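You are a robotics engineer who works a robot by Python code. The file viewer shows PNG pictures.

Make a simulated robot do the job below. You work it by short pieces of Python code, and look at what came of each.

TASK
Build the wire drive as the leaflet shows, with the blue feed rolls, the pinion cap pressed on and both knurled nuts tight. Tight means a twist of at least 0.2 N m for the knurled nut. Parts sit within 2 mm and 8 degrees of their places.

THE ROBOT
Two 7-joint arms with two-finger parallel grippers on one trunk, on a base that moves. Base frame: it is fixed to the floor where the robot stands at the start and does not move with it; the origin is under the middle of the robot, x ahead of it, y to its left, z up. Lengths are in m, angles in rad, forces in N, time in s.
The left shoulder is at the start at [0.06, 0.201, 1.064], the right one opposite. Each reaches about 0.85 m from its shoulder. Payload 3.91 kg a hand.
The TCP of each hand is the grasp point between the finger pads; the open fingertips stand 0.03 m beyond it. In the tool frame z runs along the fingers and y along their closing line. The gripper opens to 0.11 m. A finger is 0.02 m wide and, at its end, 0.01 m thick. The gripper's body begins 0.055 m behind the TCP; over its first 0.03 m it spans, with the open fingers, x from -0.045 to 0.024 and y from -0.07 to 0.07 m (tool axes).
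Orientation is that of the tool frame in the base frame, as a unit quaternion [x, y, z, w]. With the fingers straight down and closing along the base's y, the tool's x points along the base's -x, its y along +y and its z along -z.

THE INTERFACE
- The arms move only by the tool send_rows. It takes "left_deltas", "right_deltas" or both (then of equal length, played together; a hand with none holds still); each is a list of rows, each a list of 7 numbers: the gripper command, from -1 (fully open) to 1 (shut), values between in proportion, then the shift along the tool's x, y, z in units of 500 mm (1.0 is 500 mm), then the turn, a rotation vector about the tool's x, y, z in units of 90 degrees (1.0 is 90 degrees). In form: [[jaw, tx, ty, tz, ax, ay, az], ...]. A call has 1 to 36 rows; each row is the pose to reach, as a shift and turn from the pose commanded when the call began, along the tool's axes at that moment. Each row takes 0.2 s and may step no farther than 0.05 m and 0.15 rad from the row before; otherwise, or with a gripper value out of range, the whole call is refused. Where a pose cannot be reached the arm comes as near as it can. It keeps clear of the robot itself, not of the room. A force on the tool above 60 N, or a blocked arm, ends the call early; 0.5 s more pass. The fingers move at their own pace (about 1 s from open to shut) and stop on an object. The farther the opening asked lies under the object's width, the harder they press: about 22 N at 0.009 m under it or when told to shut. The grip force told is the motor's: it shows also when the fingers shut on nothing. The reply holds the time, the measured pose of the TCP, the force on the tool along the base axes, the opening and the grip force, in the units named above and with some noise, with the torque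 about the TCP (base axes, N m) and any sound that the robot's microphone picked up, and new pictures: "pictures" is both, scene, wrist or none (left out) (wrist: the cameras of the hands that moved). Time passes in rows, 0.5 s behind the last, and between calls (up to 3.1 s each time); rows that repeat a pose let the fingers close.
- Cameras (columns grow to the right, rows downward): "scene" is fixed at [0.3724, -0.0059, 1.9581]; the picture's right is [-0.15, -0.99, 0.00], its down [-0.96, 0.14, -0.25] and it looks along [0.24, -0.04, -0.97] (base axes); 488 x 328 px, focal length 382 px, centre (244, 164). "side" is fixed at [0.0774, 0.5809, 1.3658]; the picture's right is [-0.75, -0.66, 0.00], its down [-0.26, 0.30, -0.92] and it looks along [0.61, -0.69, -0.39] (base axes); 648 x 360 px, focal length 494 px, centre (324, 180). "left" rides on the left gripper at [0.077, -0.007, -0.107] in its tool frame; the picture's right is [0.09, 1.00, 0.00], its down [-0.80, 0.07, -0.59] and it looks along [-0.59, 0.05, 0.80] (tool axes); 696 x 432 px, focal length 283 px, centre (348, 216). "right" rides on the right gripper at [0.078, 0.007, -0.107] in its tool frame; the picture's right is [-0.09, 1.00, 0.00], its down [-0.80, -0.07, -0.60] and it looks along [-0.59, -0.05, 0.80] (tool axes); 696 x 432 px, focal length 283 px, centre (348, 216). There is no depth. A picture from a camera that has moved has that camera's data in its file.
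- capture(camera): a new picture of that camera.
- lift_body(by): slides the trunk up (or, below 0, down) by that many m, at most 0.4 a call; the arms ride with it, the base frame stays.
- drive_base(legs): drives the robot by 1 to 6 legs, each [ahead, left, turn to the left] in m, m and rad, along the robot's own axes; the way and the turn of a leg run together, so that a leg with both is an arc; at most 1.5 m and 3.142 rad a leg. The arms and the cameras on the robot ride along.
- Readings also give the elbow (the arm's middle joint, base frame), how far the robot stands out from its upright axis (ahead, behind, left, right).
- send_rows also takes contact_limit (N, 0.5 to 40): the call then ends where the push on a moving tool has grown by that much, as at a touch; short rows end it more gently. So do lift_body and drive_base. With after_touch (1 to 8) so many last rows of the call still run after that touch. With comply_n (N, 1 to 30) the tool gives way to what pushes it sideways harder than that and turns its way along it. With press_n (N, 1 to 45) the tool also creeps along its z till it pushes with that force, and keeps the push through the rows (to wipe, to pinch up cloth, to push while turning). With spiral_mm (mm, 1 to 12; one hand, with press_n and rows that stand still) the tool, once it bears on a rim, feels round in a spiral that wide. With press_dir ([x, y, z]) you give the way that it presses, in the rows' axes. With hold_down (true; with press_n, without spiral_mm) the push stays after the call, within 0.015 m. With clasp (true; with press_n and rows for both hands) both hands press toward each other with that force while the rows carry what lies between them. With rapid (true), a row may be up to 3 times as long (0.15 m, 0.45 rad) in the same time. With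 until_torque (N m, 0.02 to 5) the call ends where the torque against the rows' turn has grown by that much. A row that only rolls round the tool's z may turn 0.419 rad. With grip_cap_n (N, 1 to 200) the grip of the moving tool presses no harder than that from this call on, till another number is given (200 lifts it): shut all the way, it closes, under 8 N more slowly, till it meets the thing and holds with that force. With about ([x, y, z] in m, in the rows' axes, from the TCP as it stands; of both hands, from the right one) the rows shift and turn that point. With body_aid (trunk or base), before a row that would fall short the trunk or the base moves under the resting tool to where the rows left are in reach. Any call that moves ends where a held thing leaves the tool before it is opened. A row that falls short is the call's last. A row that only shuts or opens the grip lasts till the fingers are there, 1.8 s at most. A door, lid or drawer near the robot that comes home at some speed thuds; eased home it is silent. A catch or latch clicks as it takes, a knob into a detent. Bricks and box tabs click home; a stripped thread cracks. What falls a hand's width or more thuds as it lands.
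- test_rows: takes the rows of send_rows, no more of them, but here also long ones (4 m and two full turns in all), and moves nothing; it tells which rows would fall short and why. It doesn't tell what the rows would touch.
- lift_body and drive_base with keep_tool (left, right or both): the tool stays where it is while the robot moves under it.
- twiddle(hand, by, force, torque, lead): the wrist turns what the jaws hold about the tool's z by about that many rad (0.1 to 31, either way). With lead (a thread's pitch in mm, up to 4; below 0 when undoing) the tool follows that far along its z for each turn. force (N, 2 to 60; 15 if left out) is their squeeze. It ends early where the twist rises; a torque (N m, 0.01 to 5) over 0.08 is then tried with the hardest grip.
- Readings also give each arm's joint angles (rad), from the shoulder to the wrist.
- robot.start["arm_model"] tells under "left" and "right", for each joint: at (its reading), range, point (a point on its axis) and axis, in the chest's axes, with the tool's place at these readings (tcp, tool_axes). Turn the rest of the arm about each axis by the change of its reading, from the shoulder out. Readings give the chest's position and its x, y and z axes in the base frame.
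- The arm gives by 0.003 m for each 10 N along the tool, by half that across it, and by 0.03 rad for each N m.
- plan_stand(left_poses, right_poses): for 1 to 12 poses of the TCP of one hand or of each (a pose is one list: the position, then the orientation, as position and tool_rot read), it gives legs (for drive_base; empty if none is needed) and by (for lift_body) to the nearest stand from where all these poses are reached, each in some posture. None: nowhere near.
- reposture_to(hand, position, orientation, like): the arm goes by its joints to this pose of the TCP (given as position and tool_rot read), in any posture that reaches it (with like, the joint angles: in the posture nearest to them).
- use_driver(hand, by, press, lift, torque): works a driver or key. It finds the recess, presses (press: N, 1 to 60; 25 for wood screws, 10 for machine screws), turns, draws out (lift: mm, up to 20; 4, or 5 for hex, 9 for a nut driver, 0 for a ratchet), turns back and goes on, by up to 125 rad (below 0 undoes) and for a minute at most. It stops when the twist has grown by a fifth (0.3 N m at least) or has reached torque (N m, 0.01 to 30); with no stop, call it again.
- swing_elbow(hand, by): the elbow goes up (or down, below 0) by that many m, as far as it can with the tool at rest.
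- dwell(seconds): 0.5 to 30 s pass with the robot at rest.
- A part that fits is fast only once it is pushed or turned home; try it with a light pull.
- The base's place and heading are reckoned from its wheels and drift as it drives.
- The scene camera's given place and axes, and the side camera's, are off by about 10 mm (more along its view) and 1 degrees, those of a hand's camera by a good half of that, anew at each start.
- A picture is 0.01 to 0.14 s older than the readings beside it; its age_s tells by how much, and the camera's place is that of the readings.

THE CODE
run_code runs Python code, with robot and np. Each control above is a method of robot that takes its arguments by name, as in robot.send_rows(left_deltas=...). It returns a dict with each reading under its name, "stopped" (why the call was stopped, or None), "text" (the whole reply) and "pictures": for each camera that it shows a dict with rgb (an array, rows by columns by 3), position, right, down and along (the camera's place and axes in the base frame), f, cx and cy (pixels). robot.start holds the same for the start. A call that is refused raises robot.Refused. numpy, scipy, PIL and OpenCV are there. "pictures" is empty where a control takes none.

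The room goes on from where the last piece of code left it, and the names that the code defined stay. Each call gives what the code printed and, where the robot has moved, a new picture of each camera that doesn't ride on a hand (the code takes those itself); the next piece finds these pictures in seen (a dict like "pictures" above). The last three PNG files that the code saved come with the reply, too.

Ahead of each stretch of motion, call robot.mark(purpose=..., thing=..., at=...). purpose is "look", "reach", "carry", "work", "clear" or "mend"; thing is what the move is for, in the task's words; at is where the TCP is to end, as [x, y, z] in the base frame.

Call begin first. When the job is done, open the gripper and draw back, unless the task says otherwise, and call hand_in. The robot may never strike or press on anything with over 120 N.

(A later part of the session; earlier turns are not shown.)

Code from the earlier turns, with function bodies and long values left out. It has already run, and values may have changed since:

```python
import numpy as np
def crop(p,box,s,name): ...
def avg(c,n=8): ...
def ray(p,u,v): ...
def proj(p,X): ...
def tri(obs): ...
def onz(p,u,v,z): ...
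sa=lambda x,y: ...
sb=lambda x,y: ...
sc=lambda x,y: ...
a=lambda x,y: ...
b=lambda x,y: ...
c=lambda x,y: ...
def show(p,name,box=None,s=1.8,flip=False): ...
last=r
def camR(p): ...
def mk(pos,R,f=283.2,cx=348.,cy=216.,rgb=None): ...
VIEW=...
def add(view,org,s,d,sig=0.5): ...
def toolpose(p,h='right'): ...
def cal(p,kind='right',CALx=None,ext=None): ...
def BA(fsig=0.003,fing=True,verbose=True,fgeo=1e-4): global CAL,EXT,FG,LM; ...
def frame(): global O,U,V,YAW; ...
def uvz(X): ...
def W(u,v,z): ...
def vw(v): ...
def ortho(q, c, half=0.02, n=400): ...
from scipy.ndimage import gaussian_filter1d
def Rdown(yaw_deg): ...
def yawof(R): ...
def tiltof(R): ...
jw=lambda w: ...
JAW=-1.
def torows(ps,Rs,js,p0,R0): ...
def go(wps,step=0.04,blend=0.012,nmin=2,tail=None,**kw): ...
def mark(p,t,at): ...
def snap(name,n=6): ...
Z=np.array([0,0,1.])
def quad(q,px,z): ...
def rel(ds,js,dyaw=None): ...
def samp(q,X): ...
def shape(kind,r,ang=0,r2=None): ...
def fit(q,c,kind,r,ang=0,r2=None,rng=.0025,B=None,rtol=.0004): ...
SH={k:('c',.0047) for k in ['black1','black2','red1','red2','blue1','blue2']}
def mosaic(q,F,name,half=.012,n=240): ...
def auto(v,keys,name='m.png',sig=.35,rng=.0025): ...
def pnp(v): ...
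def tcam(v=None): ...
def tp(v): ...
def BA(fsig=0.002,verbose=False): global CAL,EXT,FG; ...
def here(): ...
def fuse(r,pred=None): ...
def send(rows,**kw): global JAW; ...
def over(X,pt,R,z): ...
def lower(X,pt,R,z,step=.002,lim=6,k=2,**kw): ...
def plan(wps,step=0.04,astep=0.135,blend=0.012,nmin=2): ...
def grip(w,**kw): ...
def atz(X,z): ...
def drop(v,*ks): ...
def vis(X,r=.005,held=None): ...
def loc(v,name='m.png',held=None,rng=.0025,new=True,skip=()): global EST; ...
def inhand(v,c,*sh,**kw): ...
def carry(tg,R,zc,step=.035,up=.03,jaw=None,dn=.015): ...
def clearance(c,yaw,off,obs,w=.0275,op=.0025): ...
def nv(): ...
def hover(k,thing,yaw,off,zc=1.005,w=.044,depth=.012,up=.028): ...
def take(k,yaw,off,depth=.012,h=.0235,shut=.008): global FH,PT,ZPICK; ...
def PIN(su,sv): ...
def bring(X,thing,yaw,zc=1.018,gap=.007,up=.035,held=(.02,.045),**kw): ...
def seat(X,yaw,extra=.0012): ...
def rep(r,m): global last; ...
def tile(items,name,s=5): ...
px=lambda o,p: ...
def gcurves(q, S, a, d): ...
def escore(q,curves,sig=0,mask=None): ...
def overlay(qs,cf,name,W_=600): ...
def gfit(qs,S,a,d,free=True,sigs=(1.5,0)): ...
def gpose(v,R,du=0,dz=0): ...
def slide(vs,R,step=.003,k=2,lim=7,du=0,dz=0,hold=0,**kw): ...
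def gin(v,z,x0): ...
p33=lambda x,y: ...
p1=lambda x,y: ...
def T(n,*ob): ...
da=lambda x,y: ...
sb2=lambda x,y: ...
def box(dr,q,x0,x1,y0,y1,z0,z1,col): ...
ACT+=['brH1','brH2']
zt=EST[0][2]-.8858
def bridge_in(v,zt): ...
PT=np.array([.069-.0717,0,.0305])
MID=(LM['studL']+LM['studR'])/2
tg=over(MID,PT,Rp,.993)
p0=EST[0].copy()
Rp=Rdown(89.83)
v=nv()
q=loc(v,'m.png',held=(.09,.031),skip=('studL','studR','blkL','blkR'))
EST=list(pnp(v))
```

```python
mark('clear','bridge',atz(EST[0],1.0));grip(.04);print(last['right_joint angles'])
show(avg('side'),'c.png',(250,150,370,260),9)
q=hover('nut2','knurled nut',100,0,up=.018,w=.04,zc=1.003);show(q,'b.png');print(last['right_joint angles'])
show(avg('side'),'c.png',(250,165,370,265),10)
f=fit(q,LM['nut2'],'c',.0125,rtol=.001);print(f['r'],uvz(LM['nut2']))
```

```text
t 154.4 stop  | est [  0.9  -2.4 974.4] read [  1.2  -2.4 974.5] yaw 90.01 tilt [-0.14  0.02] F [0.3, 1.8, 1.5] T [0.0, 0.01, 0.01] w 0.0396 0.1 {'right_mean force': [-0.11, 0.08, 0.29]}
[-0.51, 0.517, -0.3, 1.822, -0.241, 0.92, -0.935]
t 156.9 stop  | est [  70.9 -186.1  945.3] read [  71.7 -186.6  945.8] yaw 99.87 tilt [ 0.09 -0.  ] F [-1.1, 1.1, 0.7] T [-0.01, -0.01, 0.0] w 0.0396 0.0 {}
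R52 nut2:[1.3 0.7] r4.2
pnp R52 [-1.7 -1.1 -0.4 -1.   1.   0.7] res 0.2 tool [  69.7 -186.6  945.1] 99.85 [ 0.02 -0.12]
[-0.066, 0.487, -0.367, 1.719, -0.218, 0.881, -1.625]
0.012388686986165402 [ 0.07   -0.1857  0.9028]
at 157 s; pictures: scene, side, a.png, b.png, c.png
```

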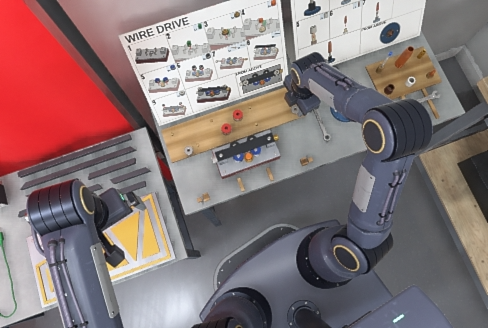

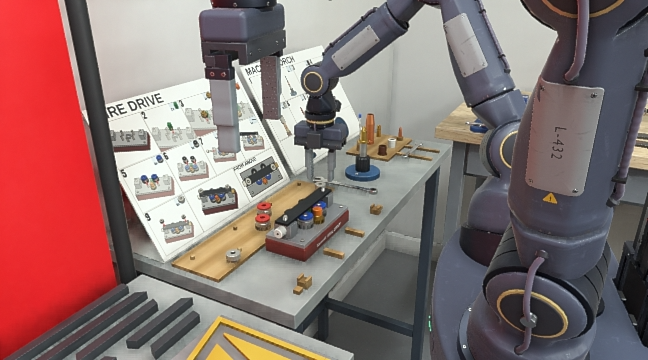

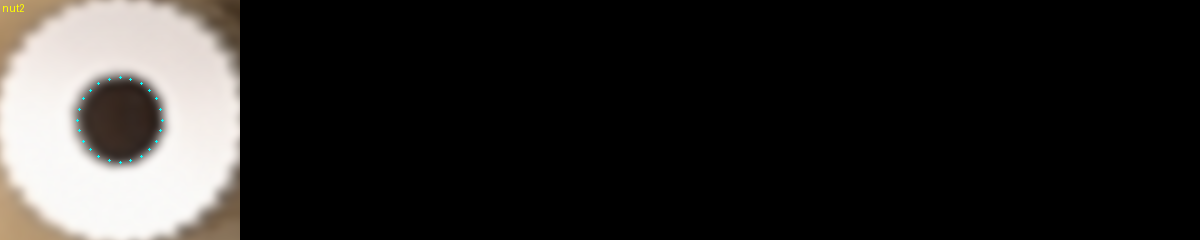

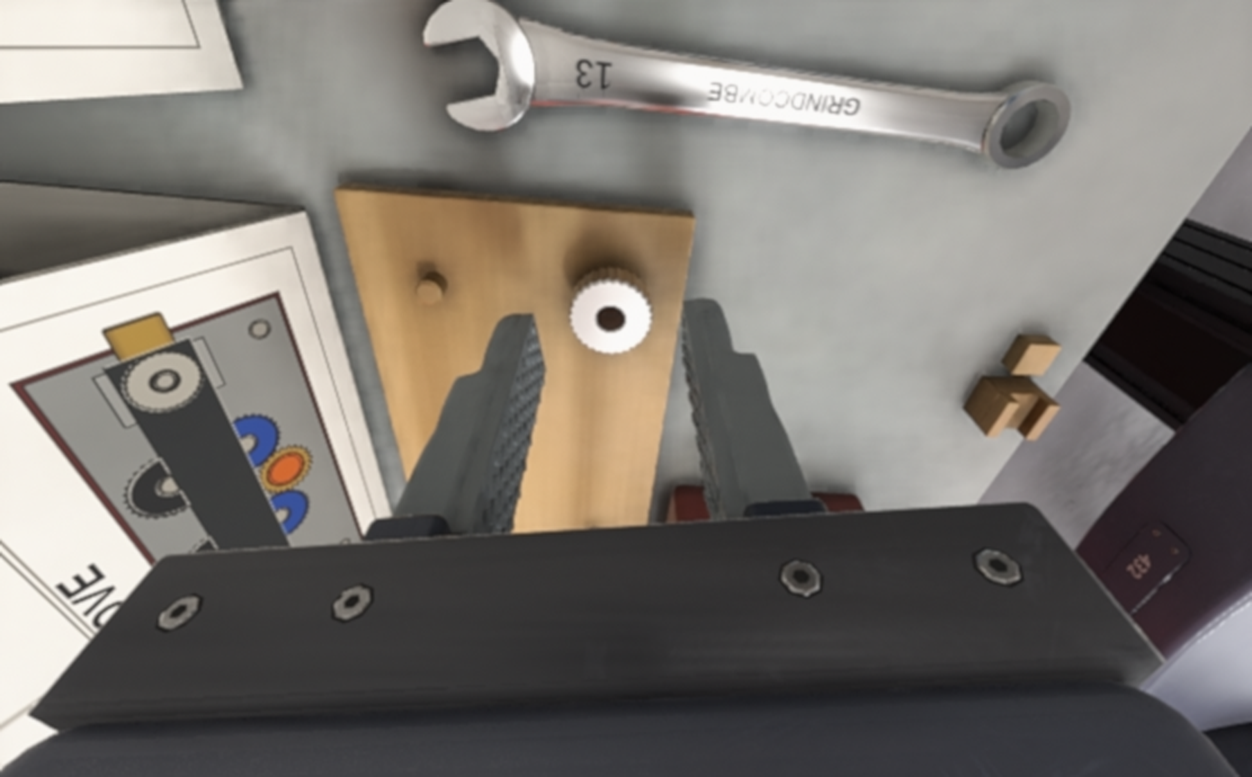

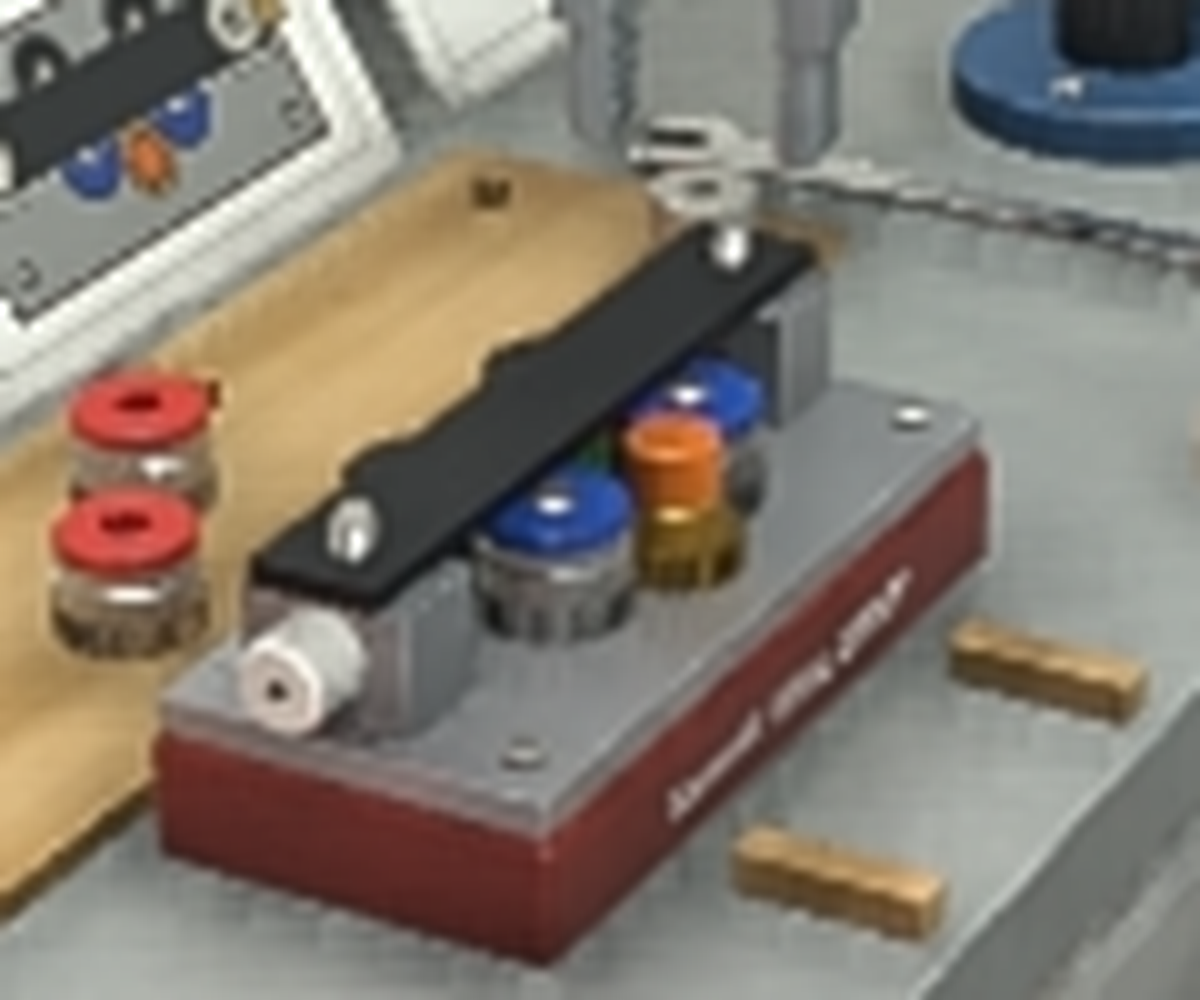

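```python
for k in ['blkL','blkR','pFL','pFR','pBL','pBR']: ACT.remove(k)
def taken(k,yaw,depth=.0115):
    global PT,FH
    r=lower(LM[k],[0,0,0],Rdown(yaw),LM[k][2]+.03-depth,step=.0045,lim=5)
    assert abs(r['right_force'][2])<2.5 and not r['stopped']
    ACT.remove(k);grip(.004);v=nv();q=snap(v);zt=EST[0][2]-LM[k][2]
    FH=inhand(v,[0,0,zt],*SH[k]);PT=np.array([*FH['c'][:2],zt+.0157]);show(q,'b.png',(250,110,430,250),6)
taken('nut2',100)
Rp=Rdown(150);X=LM['studR'];mark('carry','knurled nut',over(X,PT,Rp,X[2]+PT[2]-.002))
r=carry(over(X,PT,Rp,X[2]+PT[2]+.04),Rp,1.035,up=.04,dn=.003)
v=nv();q=snap(v);EXT[v]=np.r_[EST[0]-toolpose(VIEW[v][1])[0],0,0,0];auto(v,['studR','scrR','studL'],'c.png');EST=list(pnp(v));show(q,'a.png');print(uvz(EST[0]+EST[1]@PT)*1e3,last['right_joint angles']);inhand(v,FH['c'],'c',.0043);
```

```text
t 158.5 stop  | est [  70.2 -185.2  921.5] read [  70.5 -184.8  921.7] yaw 99.87 tilt [0.1 0. ] F [-0.6, 0.6, 0.1] T [0.0, -0.01, -0.01] w 0.0396 0.1 {}
t 159.3 stop  | est [  69.9 -185.   921.9] read [  69.6 -184.7  922.3] yaw 99.9 tilt [0.09 0.01] F [-0.2, 0.1, -0.2] T [0.0, 0.0, 0.0] w 0.0252 21.7 {'right_mean force': [-0.03, 0.18, -0.15]}
in hand [-0.19 -0.07 19.07] r 4.26 ang 0.0 s 9.9
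t 162.6 stop  | est [  -0.   -71.8 1028. ] read [  -0.1  -71.8 1027.7] yaw 149.96 tilt [0.18 0.27] F [-0.8, -0.3, -0.8] T [0.0, 0.0, 0.03] w 0.0252 21.6 {}
R54 studR:[0.8 0.6] r3.3 scrR:[ 2.8 -0.8] r3.6 studL:[0.6 1.5] r3.3
pnp R54 [-0.5 -0.6  0.1 -1.1  1.7 -1.3] res 2.34 tool [  -1.2  -71.9 1027.1] 149.84 [0.08 0.08]
[ -1.2913 -71.6643 992.321 ] [-0.304, 0.297, -0.157, 1.841, -0.339, 1.082, -2.054]
in hand [-0.24 -0.17 19.07] r 4.42 ang 0.5 s 9.2
at 163 s; pictures: scene, side, b.png, c.png, a.png
```

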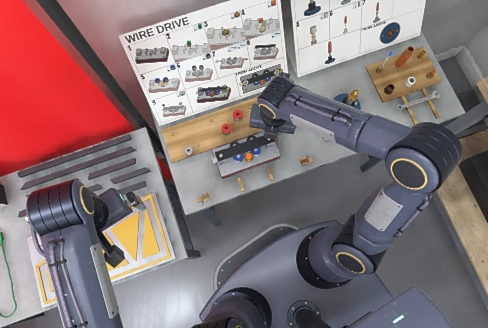

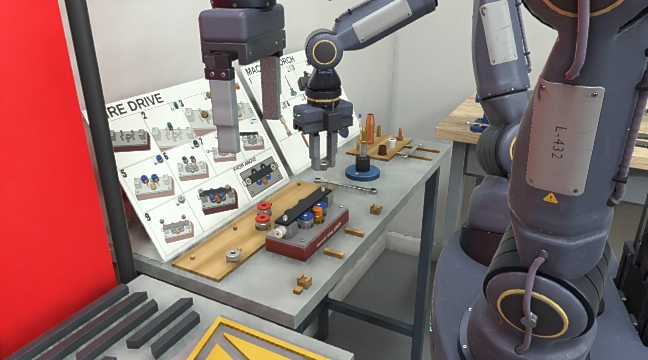

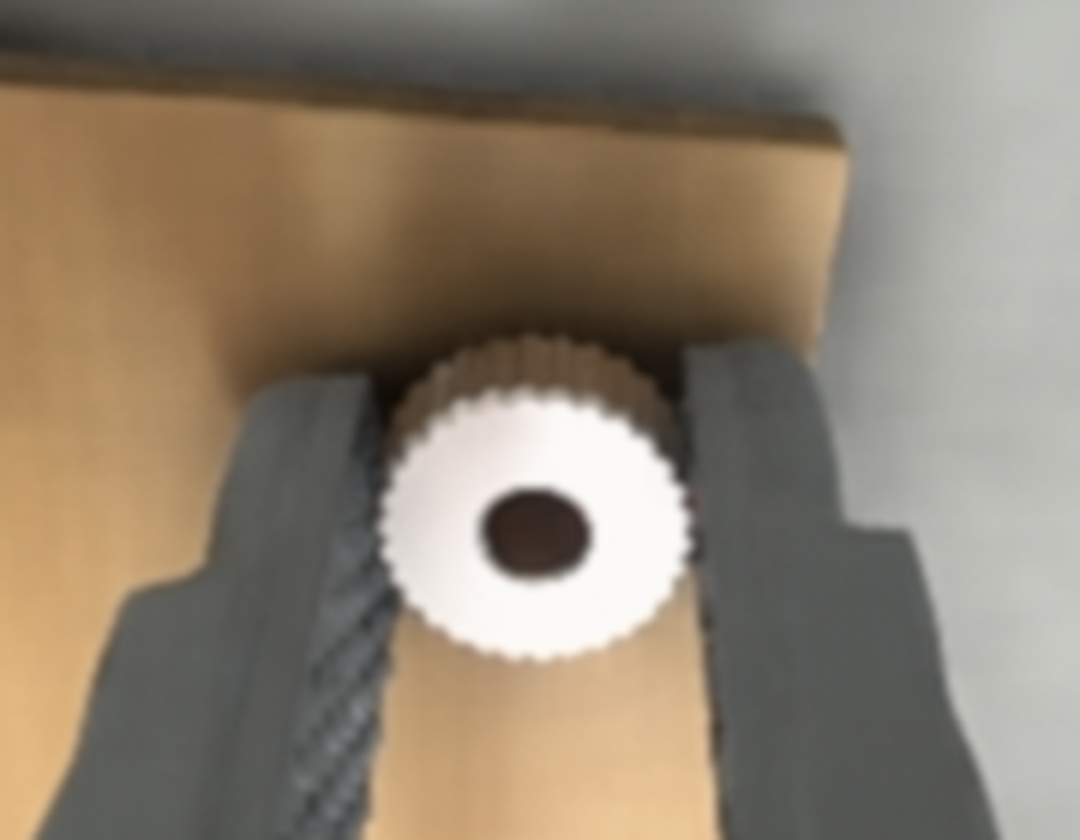

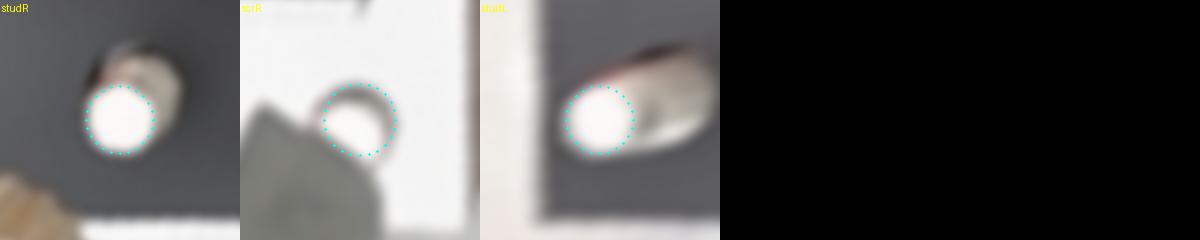

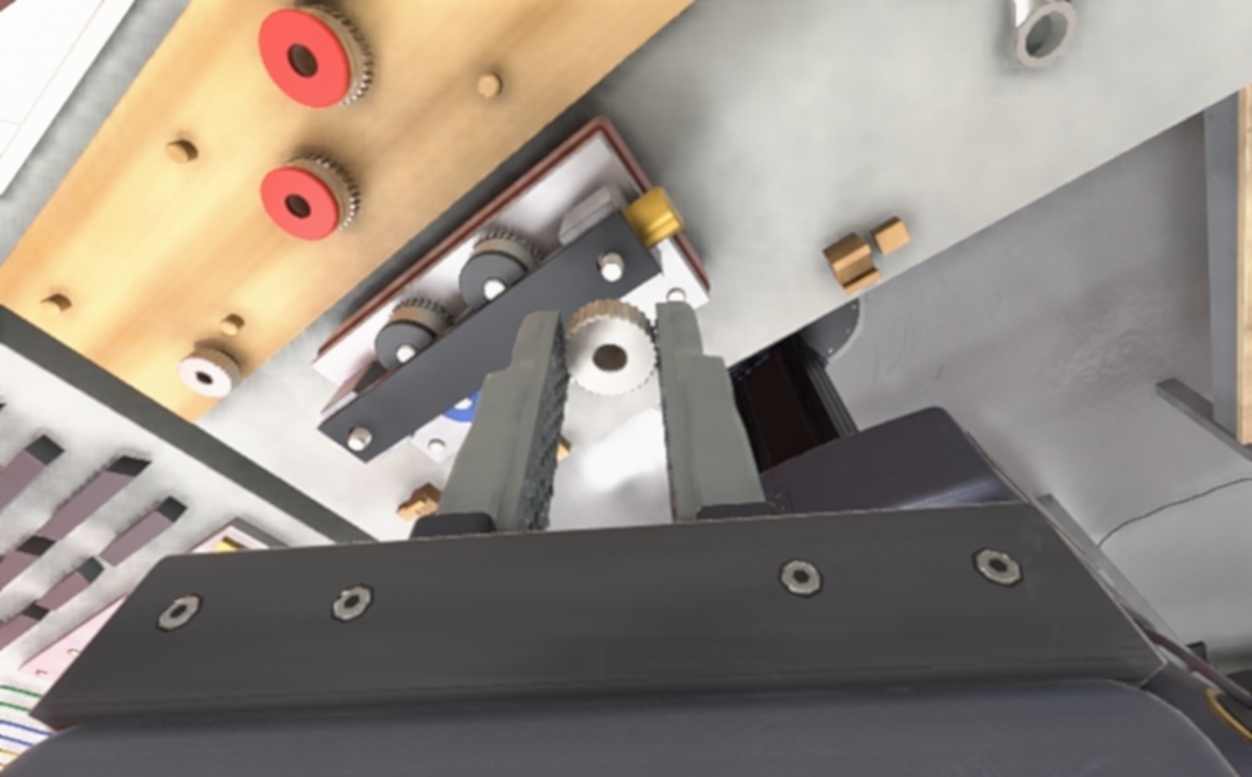

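```python
drop(v,'scrR');auto(v,['red1','red2'],'m.png');EST=list(pnp(v))
r=go([(over(X,PT,Rp,X[2]+PT[2]+.0045),Rp,JAW)],step=.011)
def loc2(keys,rng=.002):
    global EST
    v=nv();snap(v);EXT[v]=np.r_[EST[0]-toolpose(VIEW[v][1])[0],0,0,0];keys=[k for k in keys if vis(LM[k],r=.003,held=(.013,.035))]
    if keys: auto(v,keys,'m.png',rng=rng);EST=list(pnp(v))
    print('nut bottom',(uvz(EST[0]+EST[1]@PT)*1e3).round(1));return v,vw(v)
KR=['red1','red2','studL','pBR','pBL']
v,q=loc2(KR)
r=lower(X,PT,Rp,.946+PT[2],step=.0012,lim=4,k=1)
v,q=loc2(KR);show(q,'a.png',(230,80,450,260),5);show(avg('side'),'c.png',(285,150,355,220),14)
```

```text
R54 red1:[-0.2 -0. ] r4.8 red2:[-0.3 -0.1] r4.9
pnp R54 [-0.4 -0.7  0.1 -0.6  0.4 -0.1] res 0.24 tool [  -1.  -72. 1027.] 149.91 [0.16 0.09]
t 164.2 stop  | est [  0.9 -72.  993.5] read [  1.7 -72.2 994. ] yaw 150.25 tilt [-0.01  0.1 ] F [-0.3, -0.2, -0.8] T [0.01, 0.01, 0.03] w 0.0252 22.3 {}
R55 red1:[ 0.8 -0.2] r4.8 red2:[ 0.7 -0.2] r4.9 studL:[0.5 0. ] r3.3 pBR:[ 2.1 -0.6] r3.7 pBL:[2.  0.2] r3.4
pnp R55 [-1.6 -1.1  0.7 -1.3 -0.3 -0. ] res 1.51 tool [ -0.1 -72.3 994.4] 150.12 [ 0.06 -0.03]
nut bottom [ -0.2 -72.2 959.6]
t 166.3 stop stopped in row 8 (right hand): the force on the tool changed by as much as was asked; the  | est [  0.7 -72.1 986.9] read [  0.7 -72.1 986.9] yaw 150.31 tilt [-0.07  0.05] F [1.0, 1.0, -0.7] T [-0.01, -0.02, -0.01] w 0.0243 21.9 {}
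R56 red1:[0.4 0.3] r4.8 red2:[0.5 0.2] r5.0 pBR:[ 1.5 -0.2] r3.5 pBL:[1.4 0.5] r3.4
pnp R56 [ 0.6 -2.1  1.6 -0.8 -1.9 -0.6] res 0.98 tool [ -0.3 -72.7 987.6] 150.22 [ 0.03 -0.11]
nut bottom [ -0.4 -72.6 952.8]
at 166 s; pictures: scene, side, m.png, a.png, c.png
```

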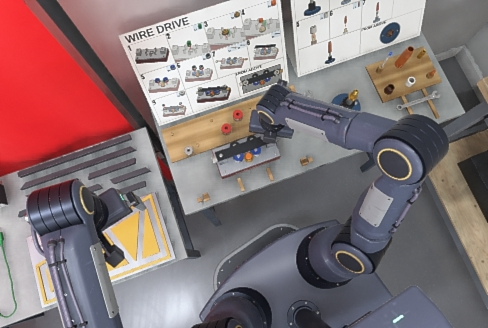

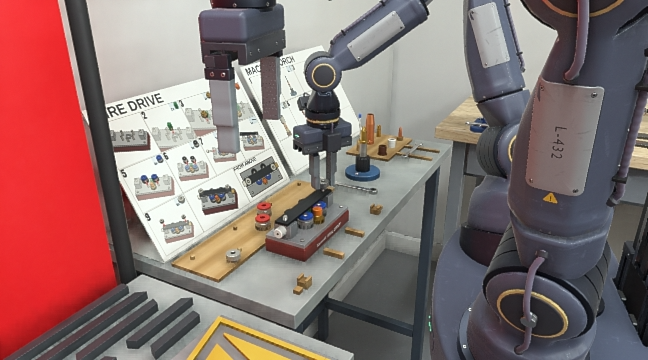

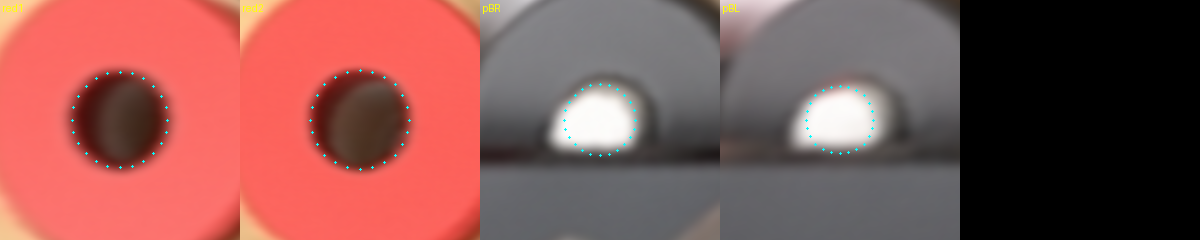

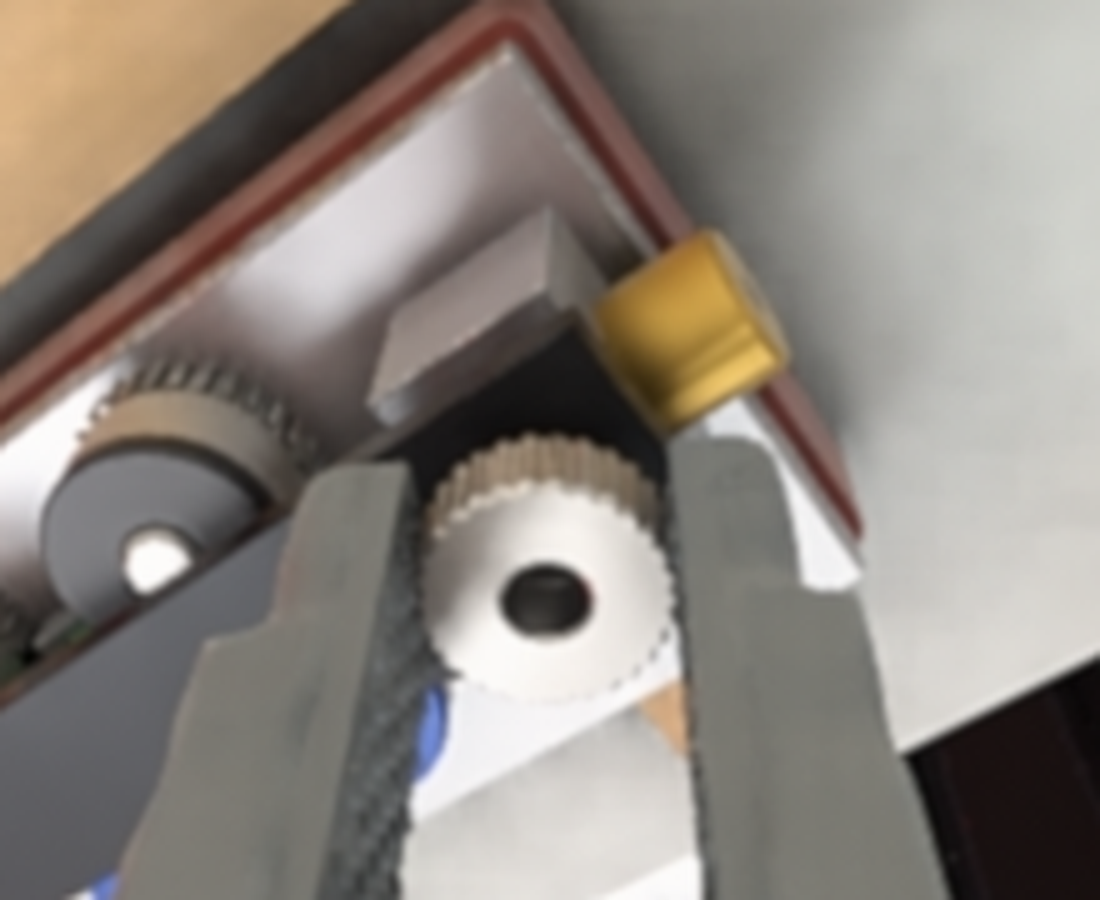

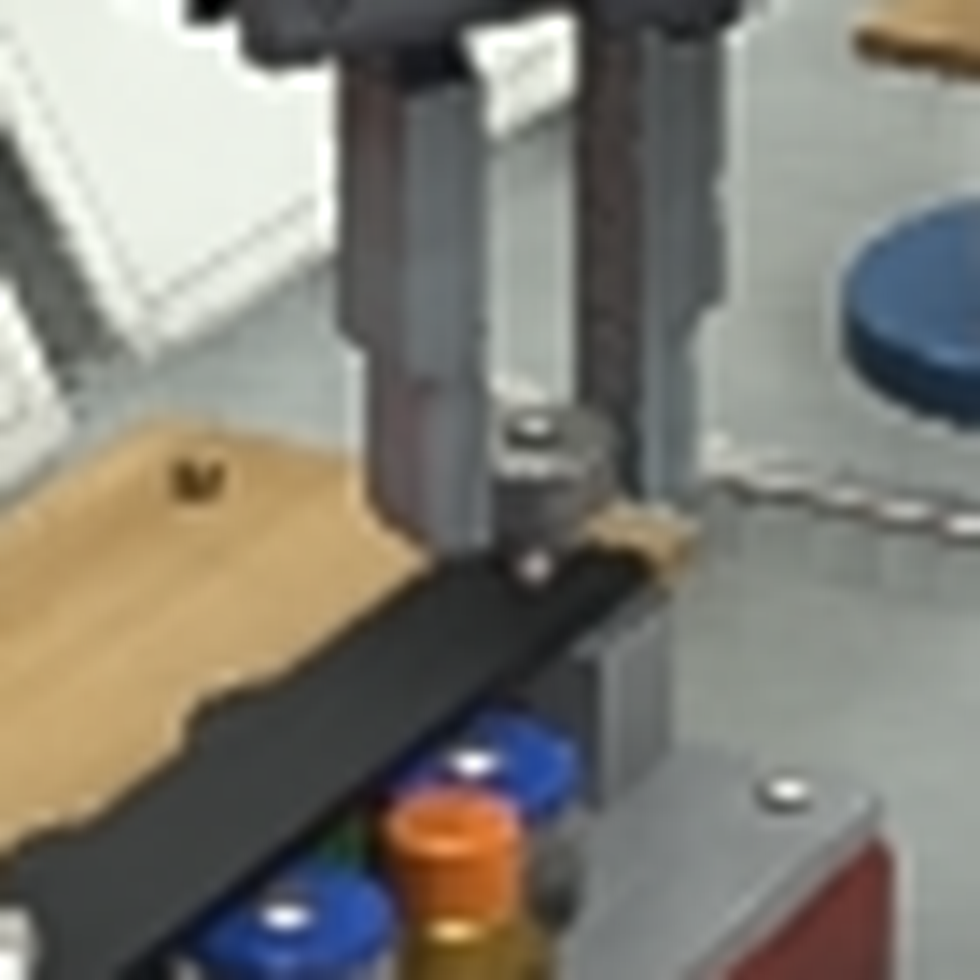

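```python
def roll(ang,step=.3,shift=(0,0),lead=0,**kw):
    n=int(np.ceil(abs(ang)/step))+2;k=np.arange(n);w=np.minimum(1,np.minimum((k+1)/3,(n-k)/3));a=np.cumsum(w)/w.sum()*ang
    s=EST[1].T@(shift[0]*U+shift[1]*V)/1000
    rows=[[JAW,float(s[0]/.5),float(s[1]/.5),float(lead*x/(2*np.pi)/.5),0,0,float(x/(np.pi/2))] for x in a]
    return send(rows,**kw)
mark('work','knurled nut',atz(X,.981))
r=roll(np.radians(275),shift=(.2,.4),press_n=3,until_torque=.15)
print(r['right_joint angles'],r['text'][-250:])
KR=['red1','red2','studL','scrR','nut1'];v,q=loc2(KR);show(q,'a.png');show(avg('side'),'c.png',(285,150,355,220),14)
```

```text
t 170.3 stop  | est [  1.  -71.5 985.2] read [  1.  -71.5 985.2] yaw -125.23 tilt [-0.19 -0.06] F [-2.7, -1.9, 5.3] T [-0.04, 0.16, 0.03] w 0.0249 21.6 {}
[-0.991, 0.681, -1.183, 1.89, 0.337, 0.953, 2.142] left (down, up): [-0.509, 0.081]
robot x, y, heading: [0.2191, -0.1202, 0.446]
stands out: [0.51, 0.287, 0.379, 0.297]
chest position: [0.2203, -0.1196, 1.0651]
chest axes: [[0.9035, 0.4285, -0.001], [-0.4285, 0.9035, -0.0004], [0.0007, 0.0008, 1.0]]
nut bottom [  0.7 -71.6 950.4]
at 170 s; pictures: scene, side, a.png, c.png
```

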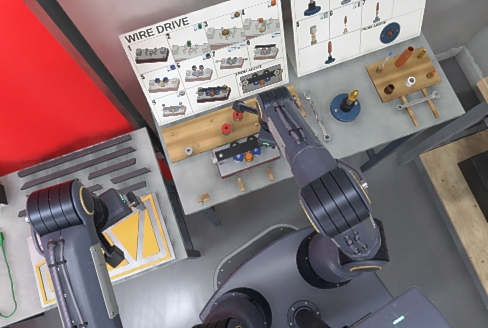

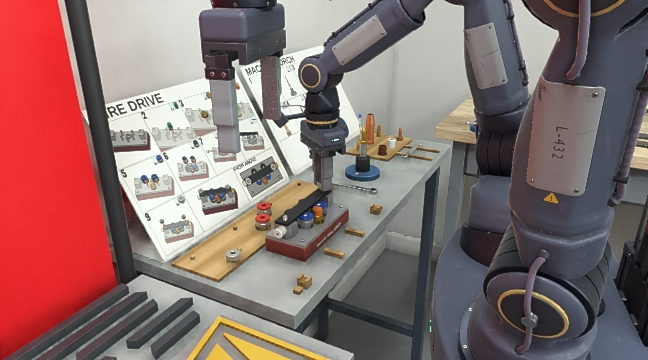

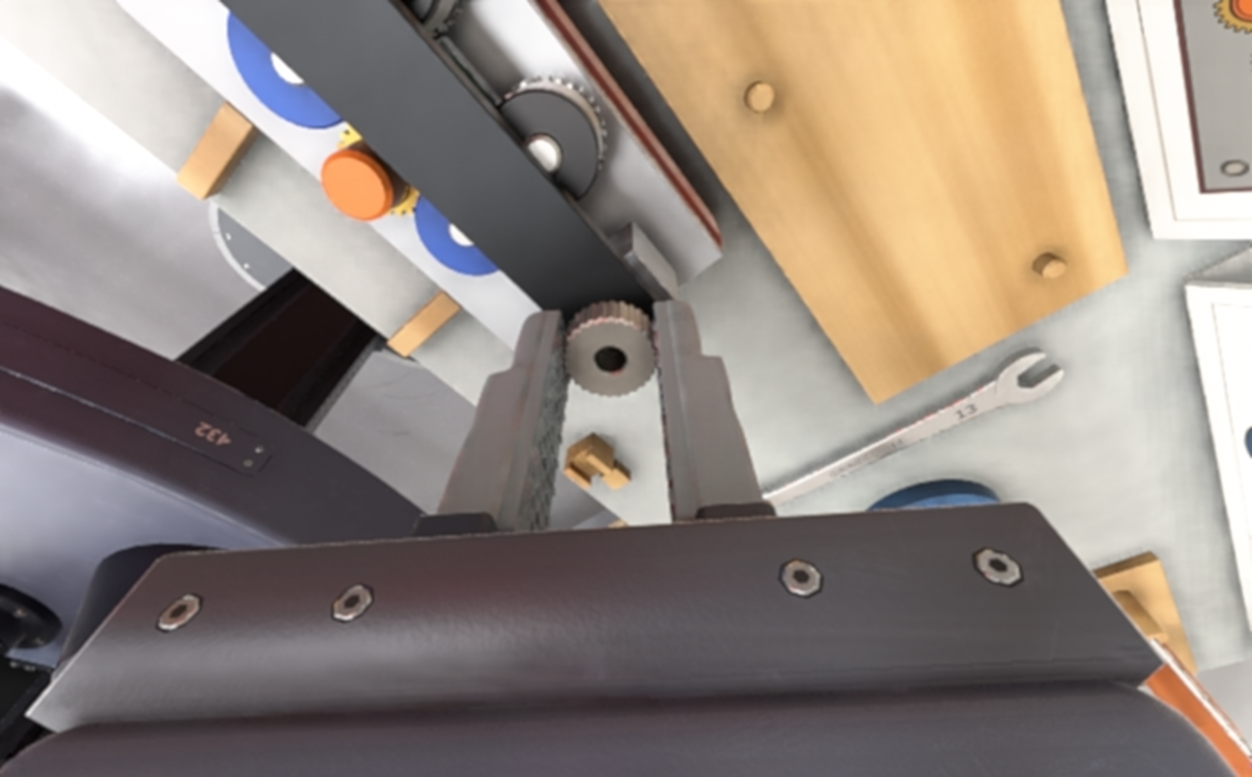

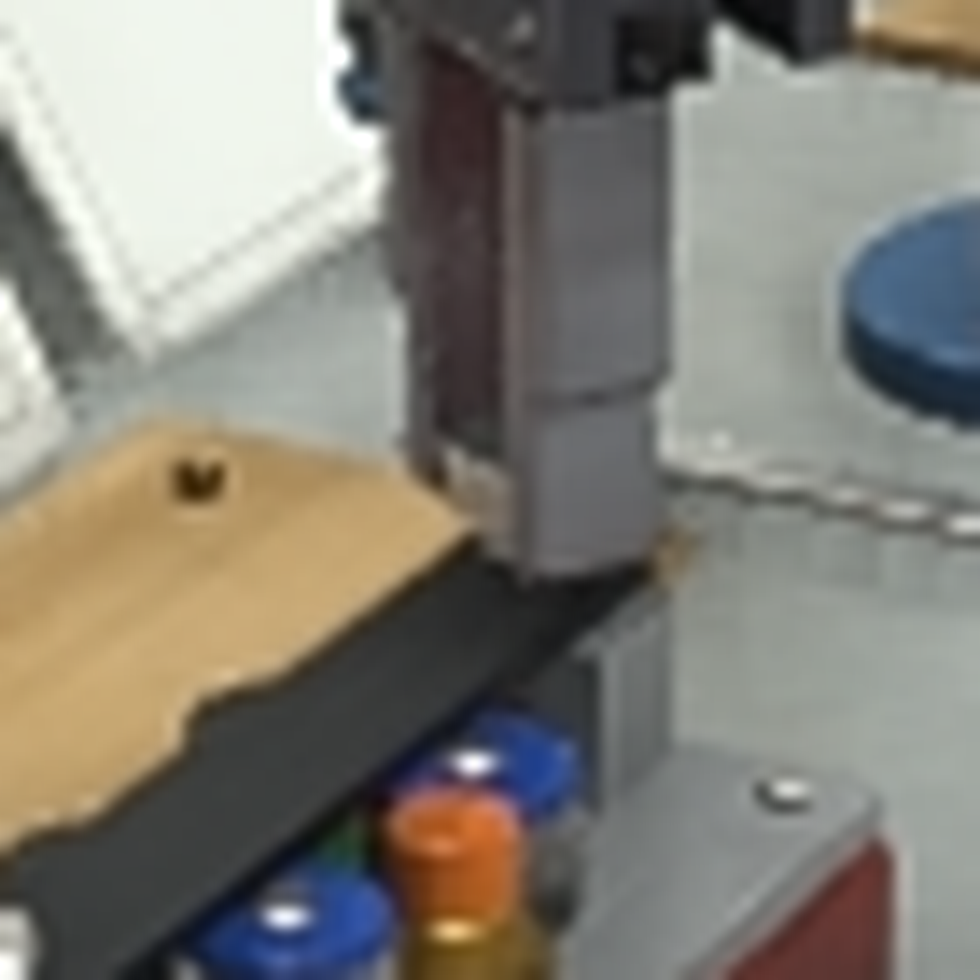

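```python
def rewind(yaw_from,yaw_to,X,z):
    global EST
    grip(.033);p0,R0=here();ang=np.radians(yaw_from-yaw_to);n=int(np.ceil(abs(ang)/.39))+2;k=np.arange(n);w=np.minimum(1,np.minimum((k+1)/3,(n-k)/3));a=np.cumsum(w)/w.sum()*ang
    s=R0.T@(atz(X,z)-p0)/.5
    return send([[JAW,*map(float,s),0,0,float(x/(np.pi/2))] for x in a])
def nutloc(v,z):
    f=fit(vw(v),atz(X,z),'c',.0043);o,d=ray(vw(v),*proj(vw(v),f['c']));t=(X-o)[:2]@d[:2]/(d[:2]@d[:2]);P_=o+t*d
    print('nut top',(uvz(P_)*1e3).round(1),'in tool',(EST[1].T@(P_-EST[0])*1e3).round(1));return P_
r=rewind(-125,165,X,.9852);print(r['right_joint angles'])
v,q=loc2(['red1','red2','studL']);nutloc(v,.966);show(q,'a.png');show(avg('side'),'c.png',(285,150,355,220),14)
```

```text
t 171.7 stop  | est [  1.1 -71.7 985. ] read [  1.2 -72.  984.8] yaw -125.47 tilt [-0.34 -0.23] F [0.1, 0.4, -0.4] T [0.03, 0.01, 0.01] w 0.0334 0.2 {'right_mean force': [0.4, 0.0, -0.58]}
t 175.1 stop  | est [ -0.  -71.2 984.7] read [ -0.  -70.7 984.3] yaw 165.18 tilt [-0.18 -0.14] F [1.1, -0.1, 0.7] T [0.03, 0.02, 0.02] w 0.0334 0.1 {}
[-0.143, 0.368, -0.007, 1.895, -0.421, 0.974, -2.251]
R58 red1:[0.3 1.1] r4.9 studL:[-0.7  1.8] r3.3
pnp R58 [ 1.1 -1.3 -0.7 -1.8 -0.7 -1. ] res 0.21 tool [ -0.4 -70.8 983.4] 165.09 [-0.22 -0.3 ]
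nut bottom [ -0.7 -70.8 948.6]
nut top [  0.3 -71.  966.5] in tool [ 0.7 -0.  16.9]
at 175 s; pictures: scene, side, m.png, a.png, c.png
```

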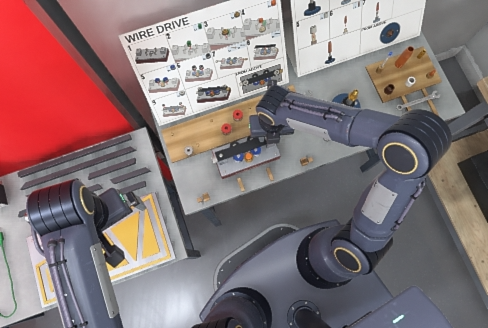

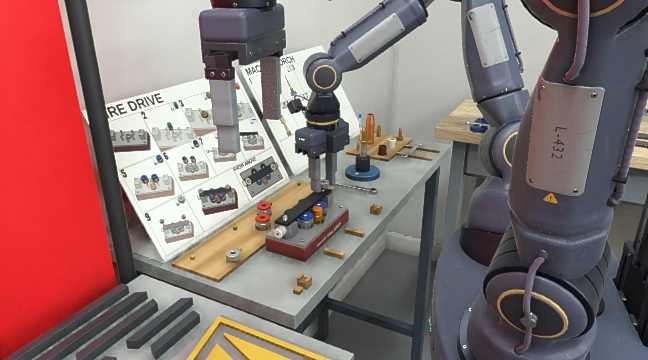

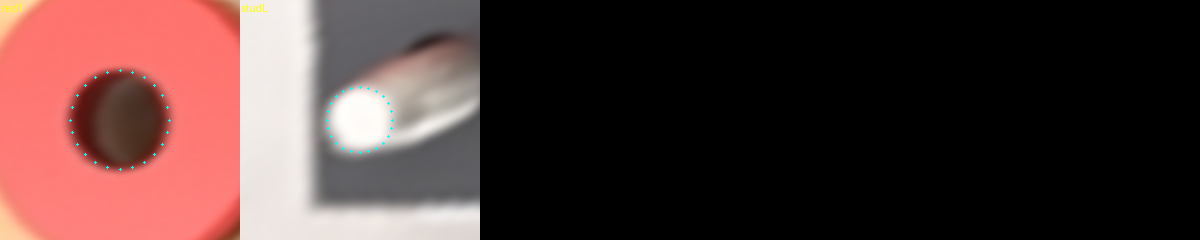

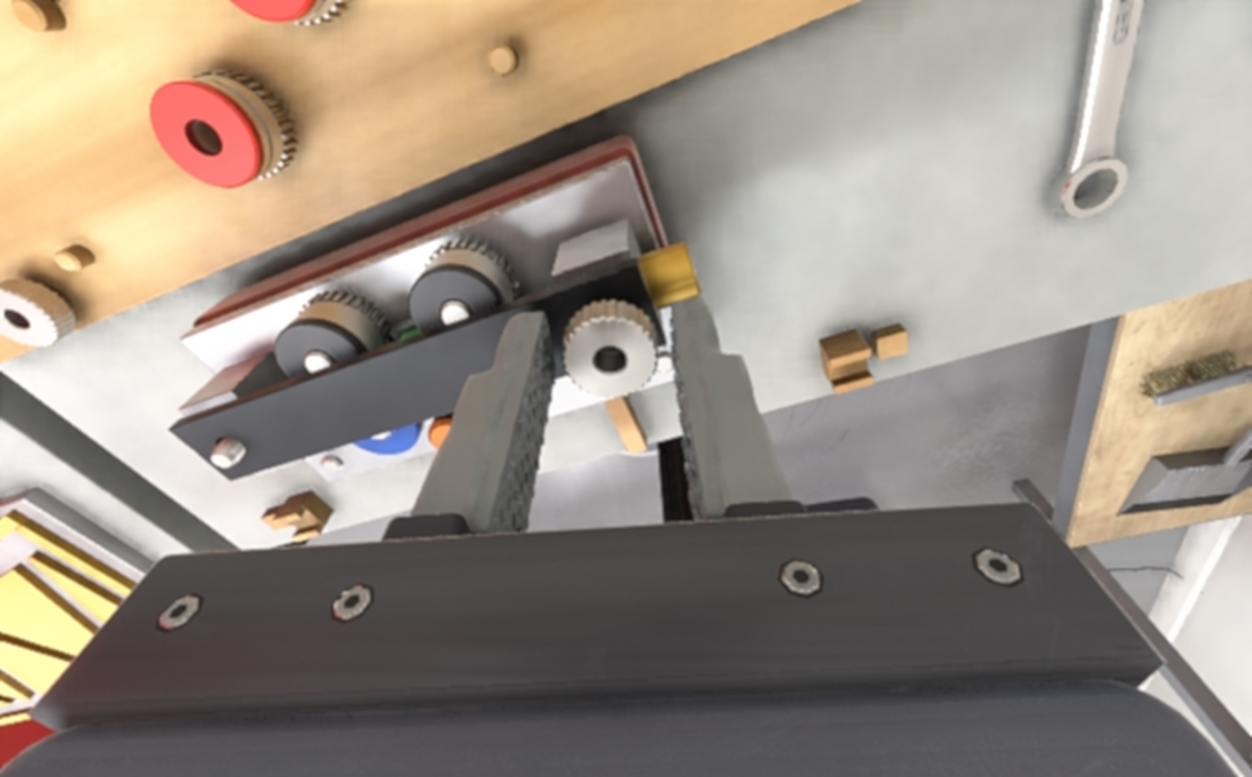

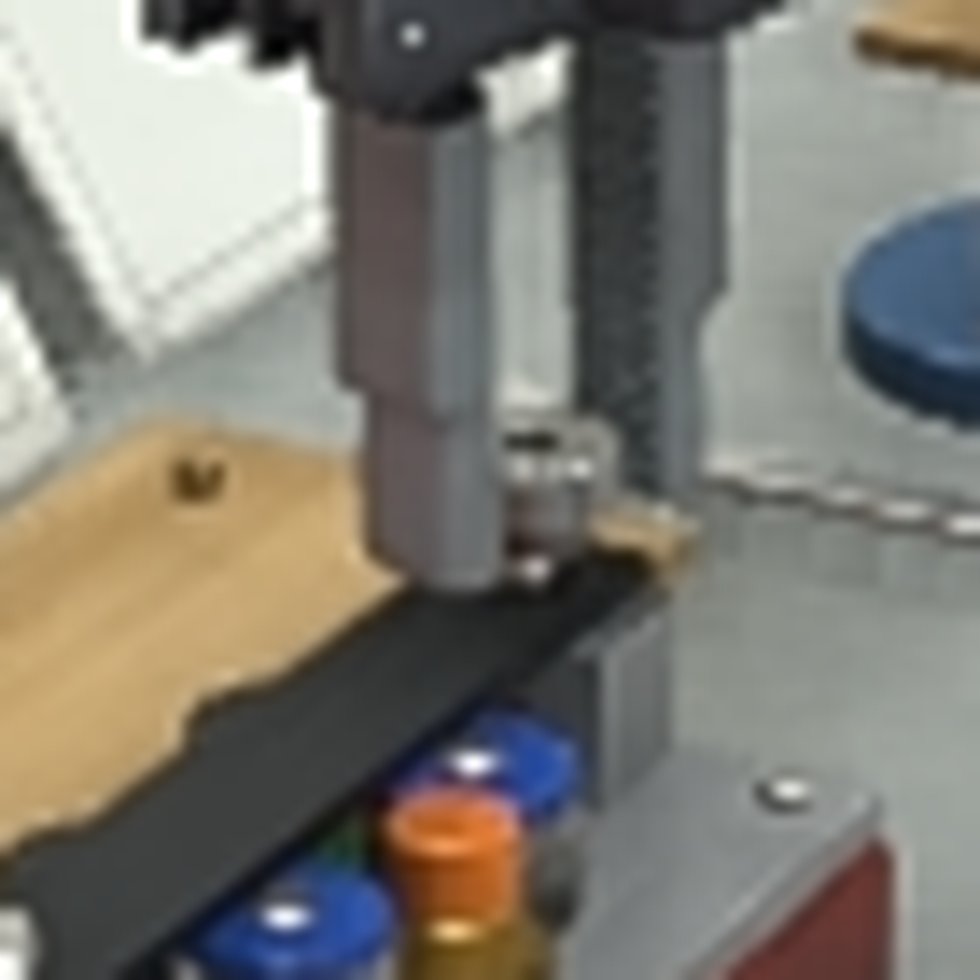

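```python
grip(.004)
r=roll(np.radians(285),shift=(.2,-.3),lead=.002,press_n=2.5,until_torque=.15);print(r['right_joint angles'])
q=snap('T');show(q,'a.png');show(avg('side'),'c.png',(285,150,355,220),14)
```

```text
t 175.9 stop  | est [ -0.3 -71.3 983.8] read [ -0.2 -71.8 984.3] yaw 165.18 tilt [-0.28 -0.18] F [-0.9, -1.2, 0.3] T [-0.02, -0.02, 0.01] w 0.0251 22.8 {'right_mean force': [-0.38, -1.02, -0.21]}
t 180.1 stop  | est [  0.9 -72.2 982.6] read [  0.9 -72.2 982.6] yaw -119.96 tilt [-0.02  0.27] F [2.0, -0.5, 1.0] T [0.04, -0.02, 0.06] w 0.0251 21.6 {}
[-0.911, 0.583, -1.033, 1.901, 0.187, 0.908, 2.182]
at 180 s; pictures: scene, side, a.png, c.png
```

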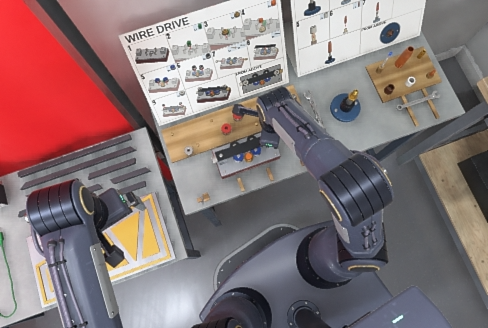

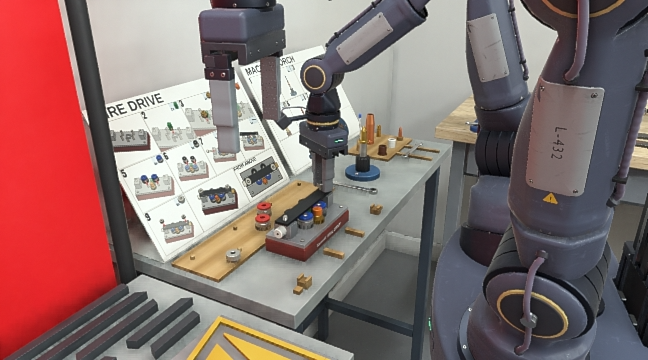

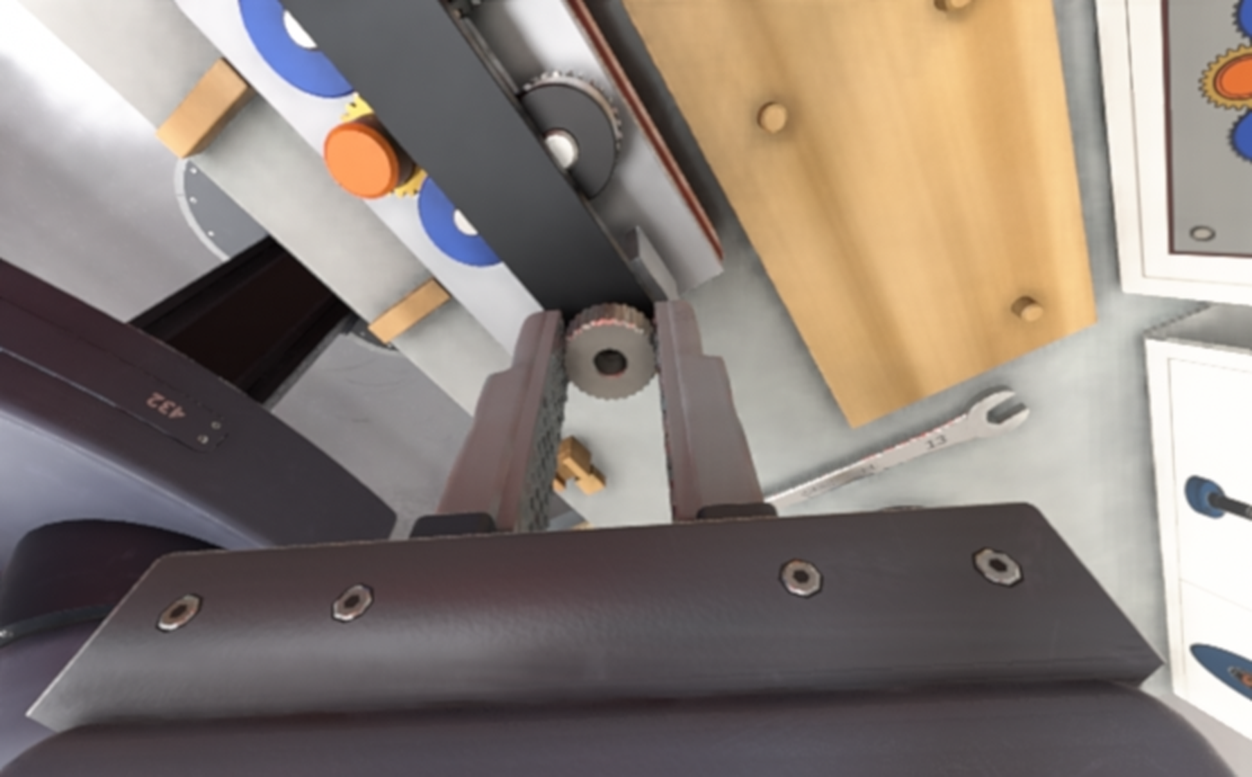

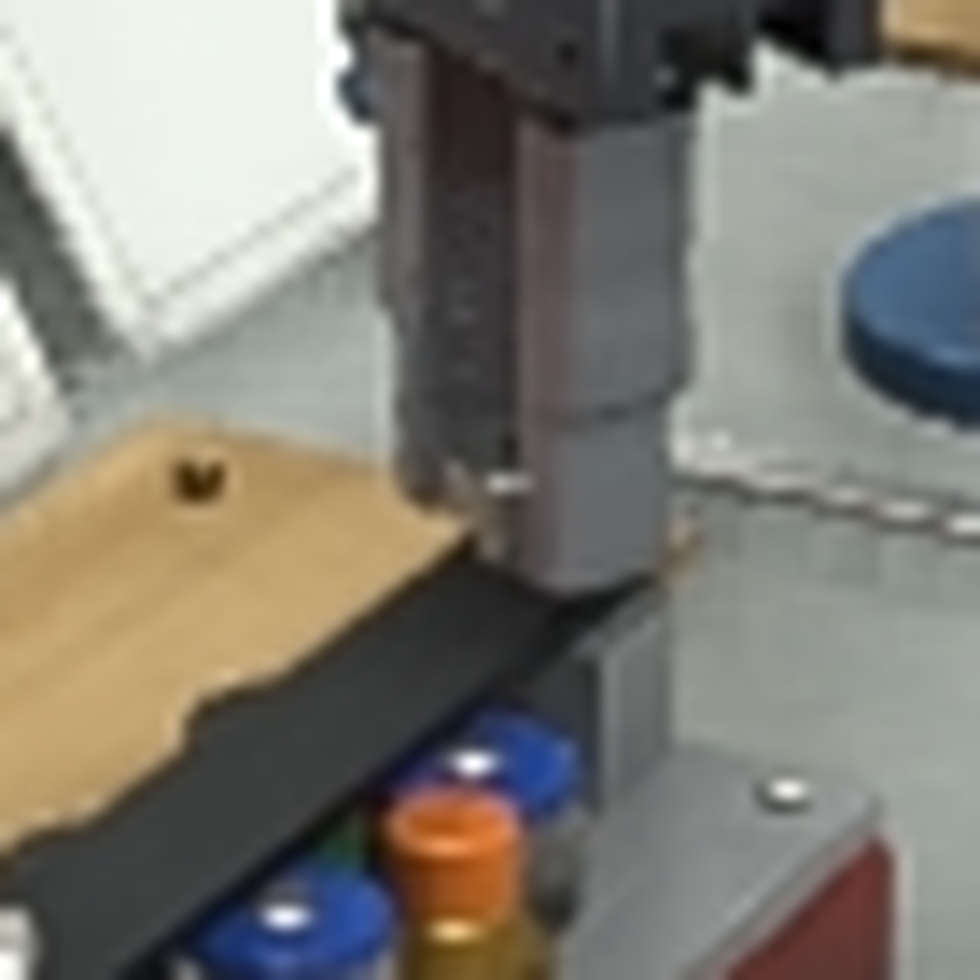

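```python
r=rewind(-120,165,EST[0],EST[0][2]+.001)
v,q=loc2(['red1','red2','studL']);P_=nutloc(v,.964);show(avg('side'),'b.png',(285,150,355,220),14)
sh=(uvz(X)-uvz(EST[0]))[:2]*1e3;print(sh)
assert np.linalg.norm(sh)<2
grip(.004)
r=roll(np.radians(285),step=.25,shift=sh*.6,lead=.002,press_n=2.5,until_torque=.15);print(r['right_joint angles'],r['stopped'])
q=snap('T');show(q,'a.png');show(avg('side'),'c.png',(285,150,355,220),14)
```

```text
t 180.8 stop  | est [  0.  -72.4 982.1] read [ -0.8 -72.6 981.5] yaw -119.97 tilt [-0.01  0.24] F [0.3, -0.4, 0.1] T [-0.03, -0.02, 0.0] w 0.033 0.0 {'right_mean force': [0.99, 0.33, 0.97]}
t 184.2 stop  | est [  1.7 -71.6 984. ] read [  2.5 -71.  984.4] yaw 165.52 tilt [-0.19  0.18] F [-0.5, -0.4, 0.1] T [-0.02, -0.01, -0.06] w 0.033 0.1 {}
R59 red1:[0.2 1.5] r4.9 studL:[-1.2  2. ] r3.3
pnp R59 [ 0.  -0.6 -1.5 -2.1  0.8 -1.4] res 0.41 tool [  1.6 -71.3 982.7] 165.4 [-0.26  0.08]
nut bottom [  1.3 -71.2 947.9]
nut top [  0.  -71.6 964.6] in tool [-1.4  0.6 18.1]
[-1.6125 -0.3509]
t 185.0 stop  | est [  1.3 -71.2 983. ] read [  1.  -71.1 983.2] yaw 164.94 tilt [-0.23  0.21] F [0.3, -1.9, -0.5] T [0.01, -0.02, 0.03] w 0.0247 21.3 {'right_mean force': [0.25, -0.4, -0.15]}
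t 189.8 stop  | est [ -1.5 -71.1 982.4] read [ -1.5 -71.1 982.4] yaw -119.81 tilt [-0.1   0.03] F [2.3, 0.6, 1.0] T [-0.09, -0.02, 0.04] w 0.0247 21.9 {}
[-0.86, 0.548, -0.953, 1.899, 0.113, 0.901, 2.248] None
at 190 s; pictures: scene, side, b.png, a.png, c.png
```

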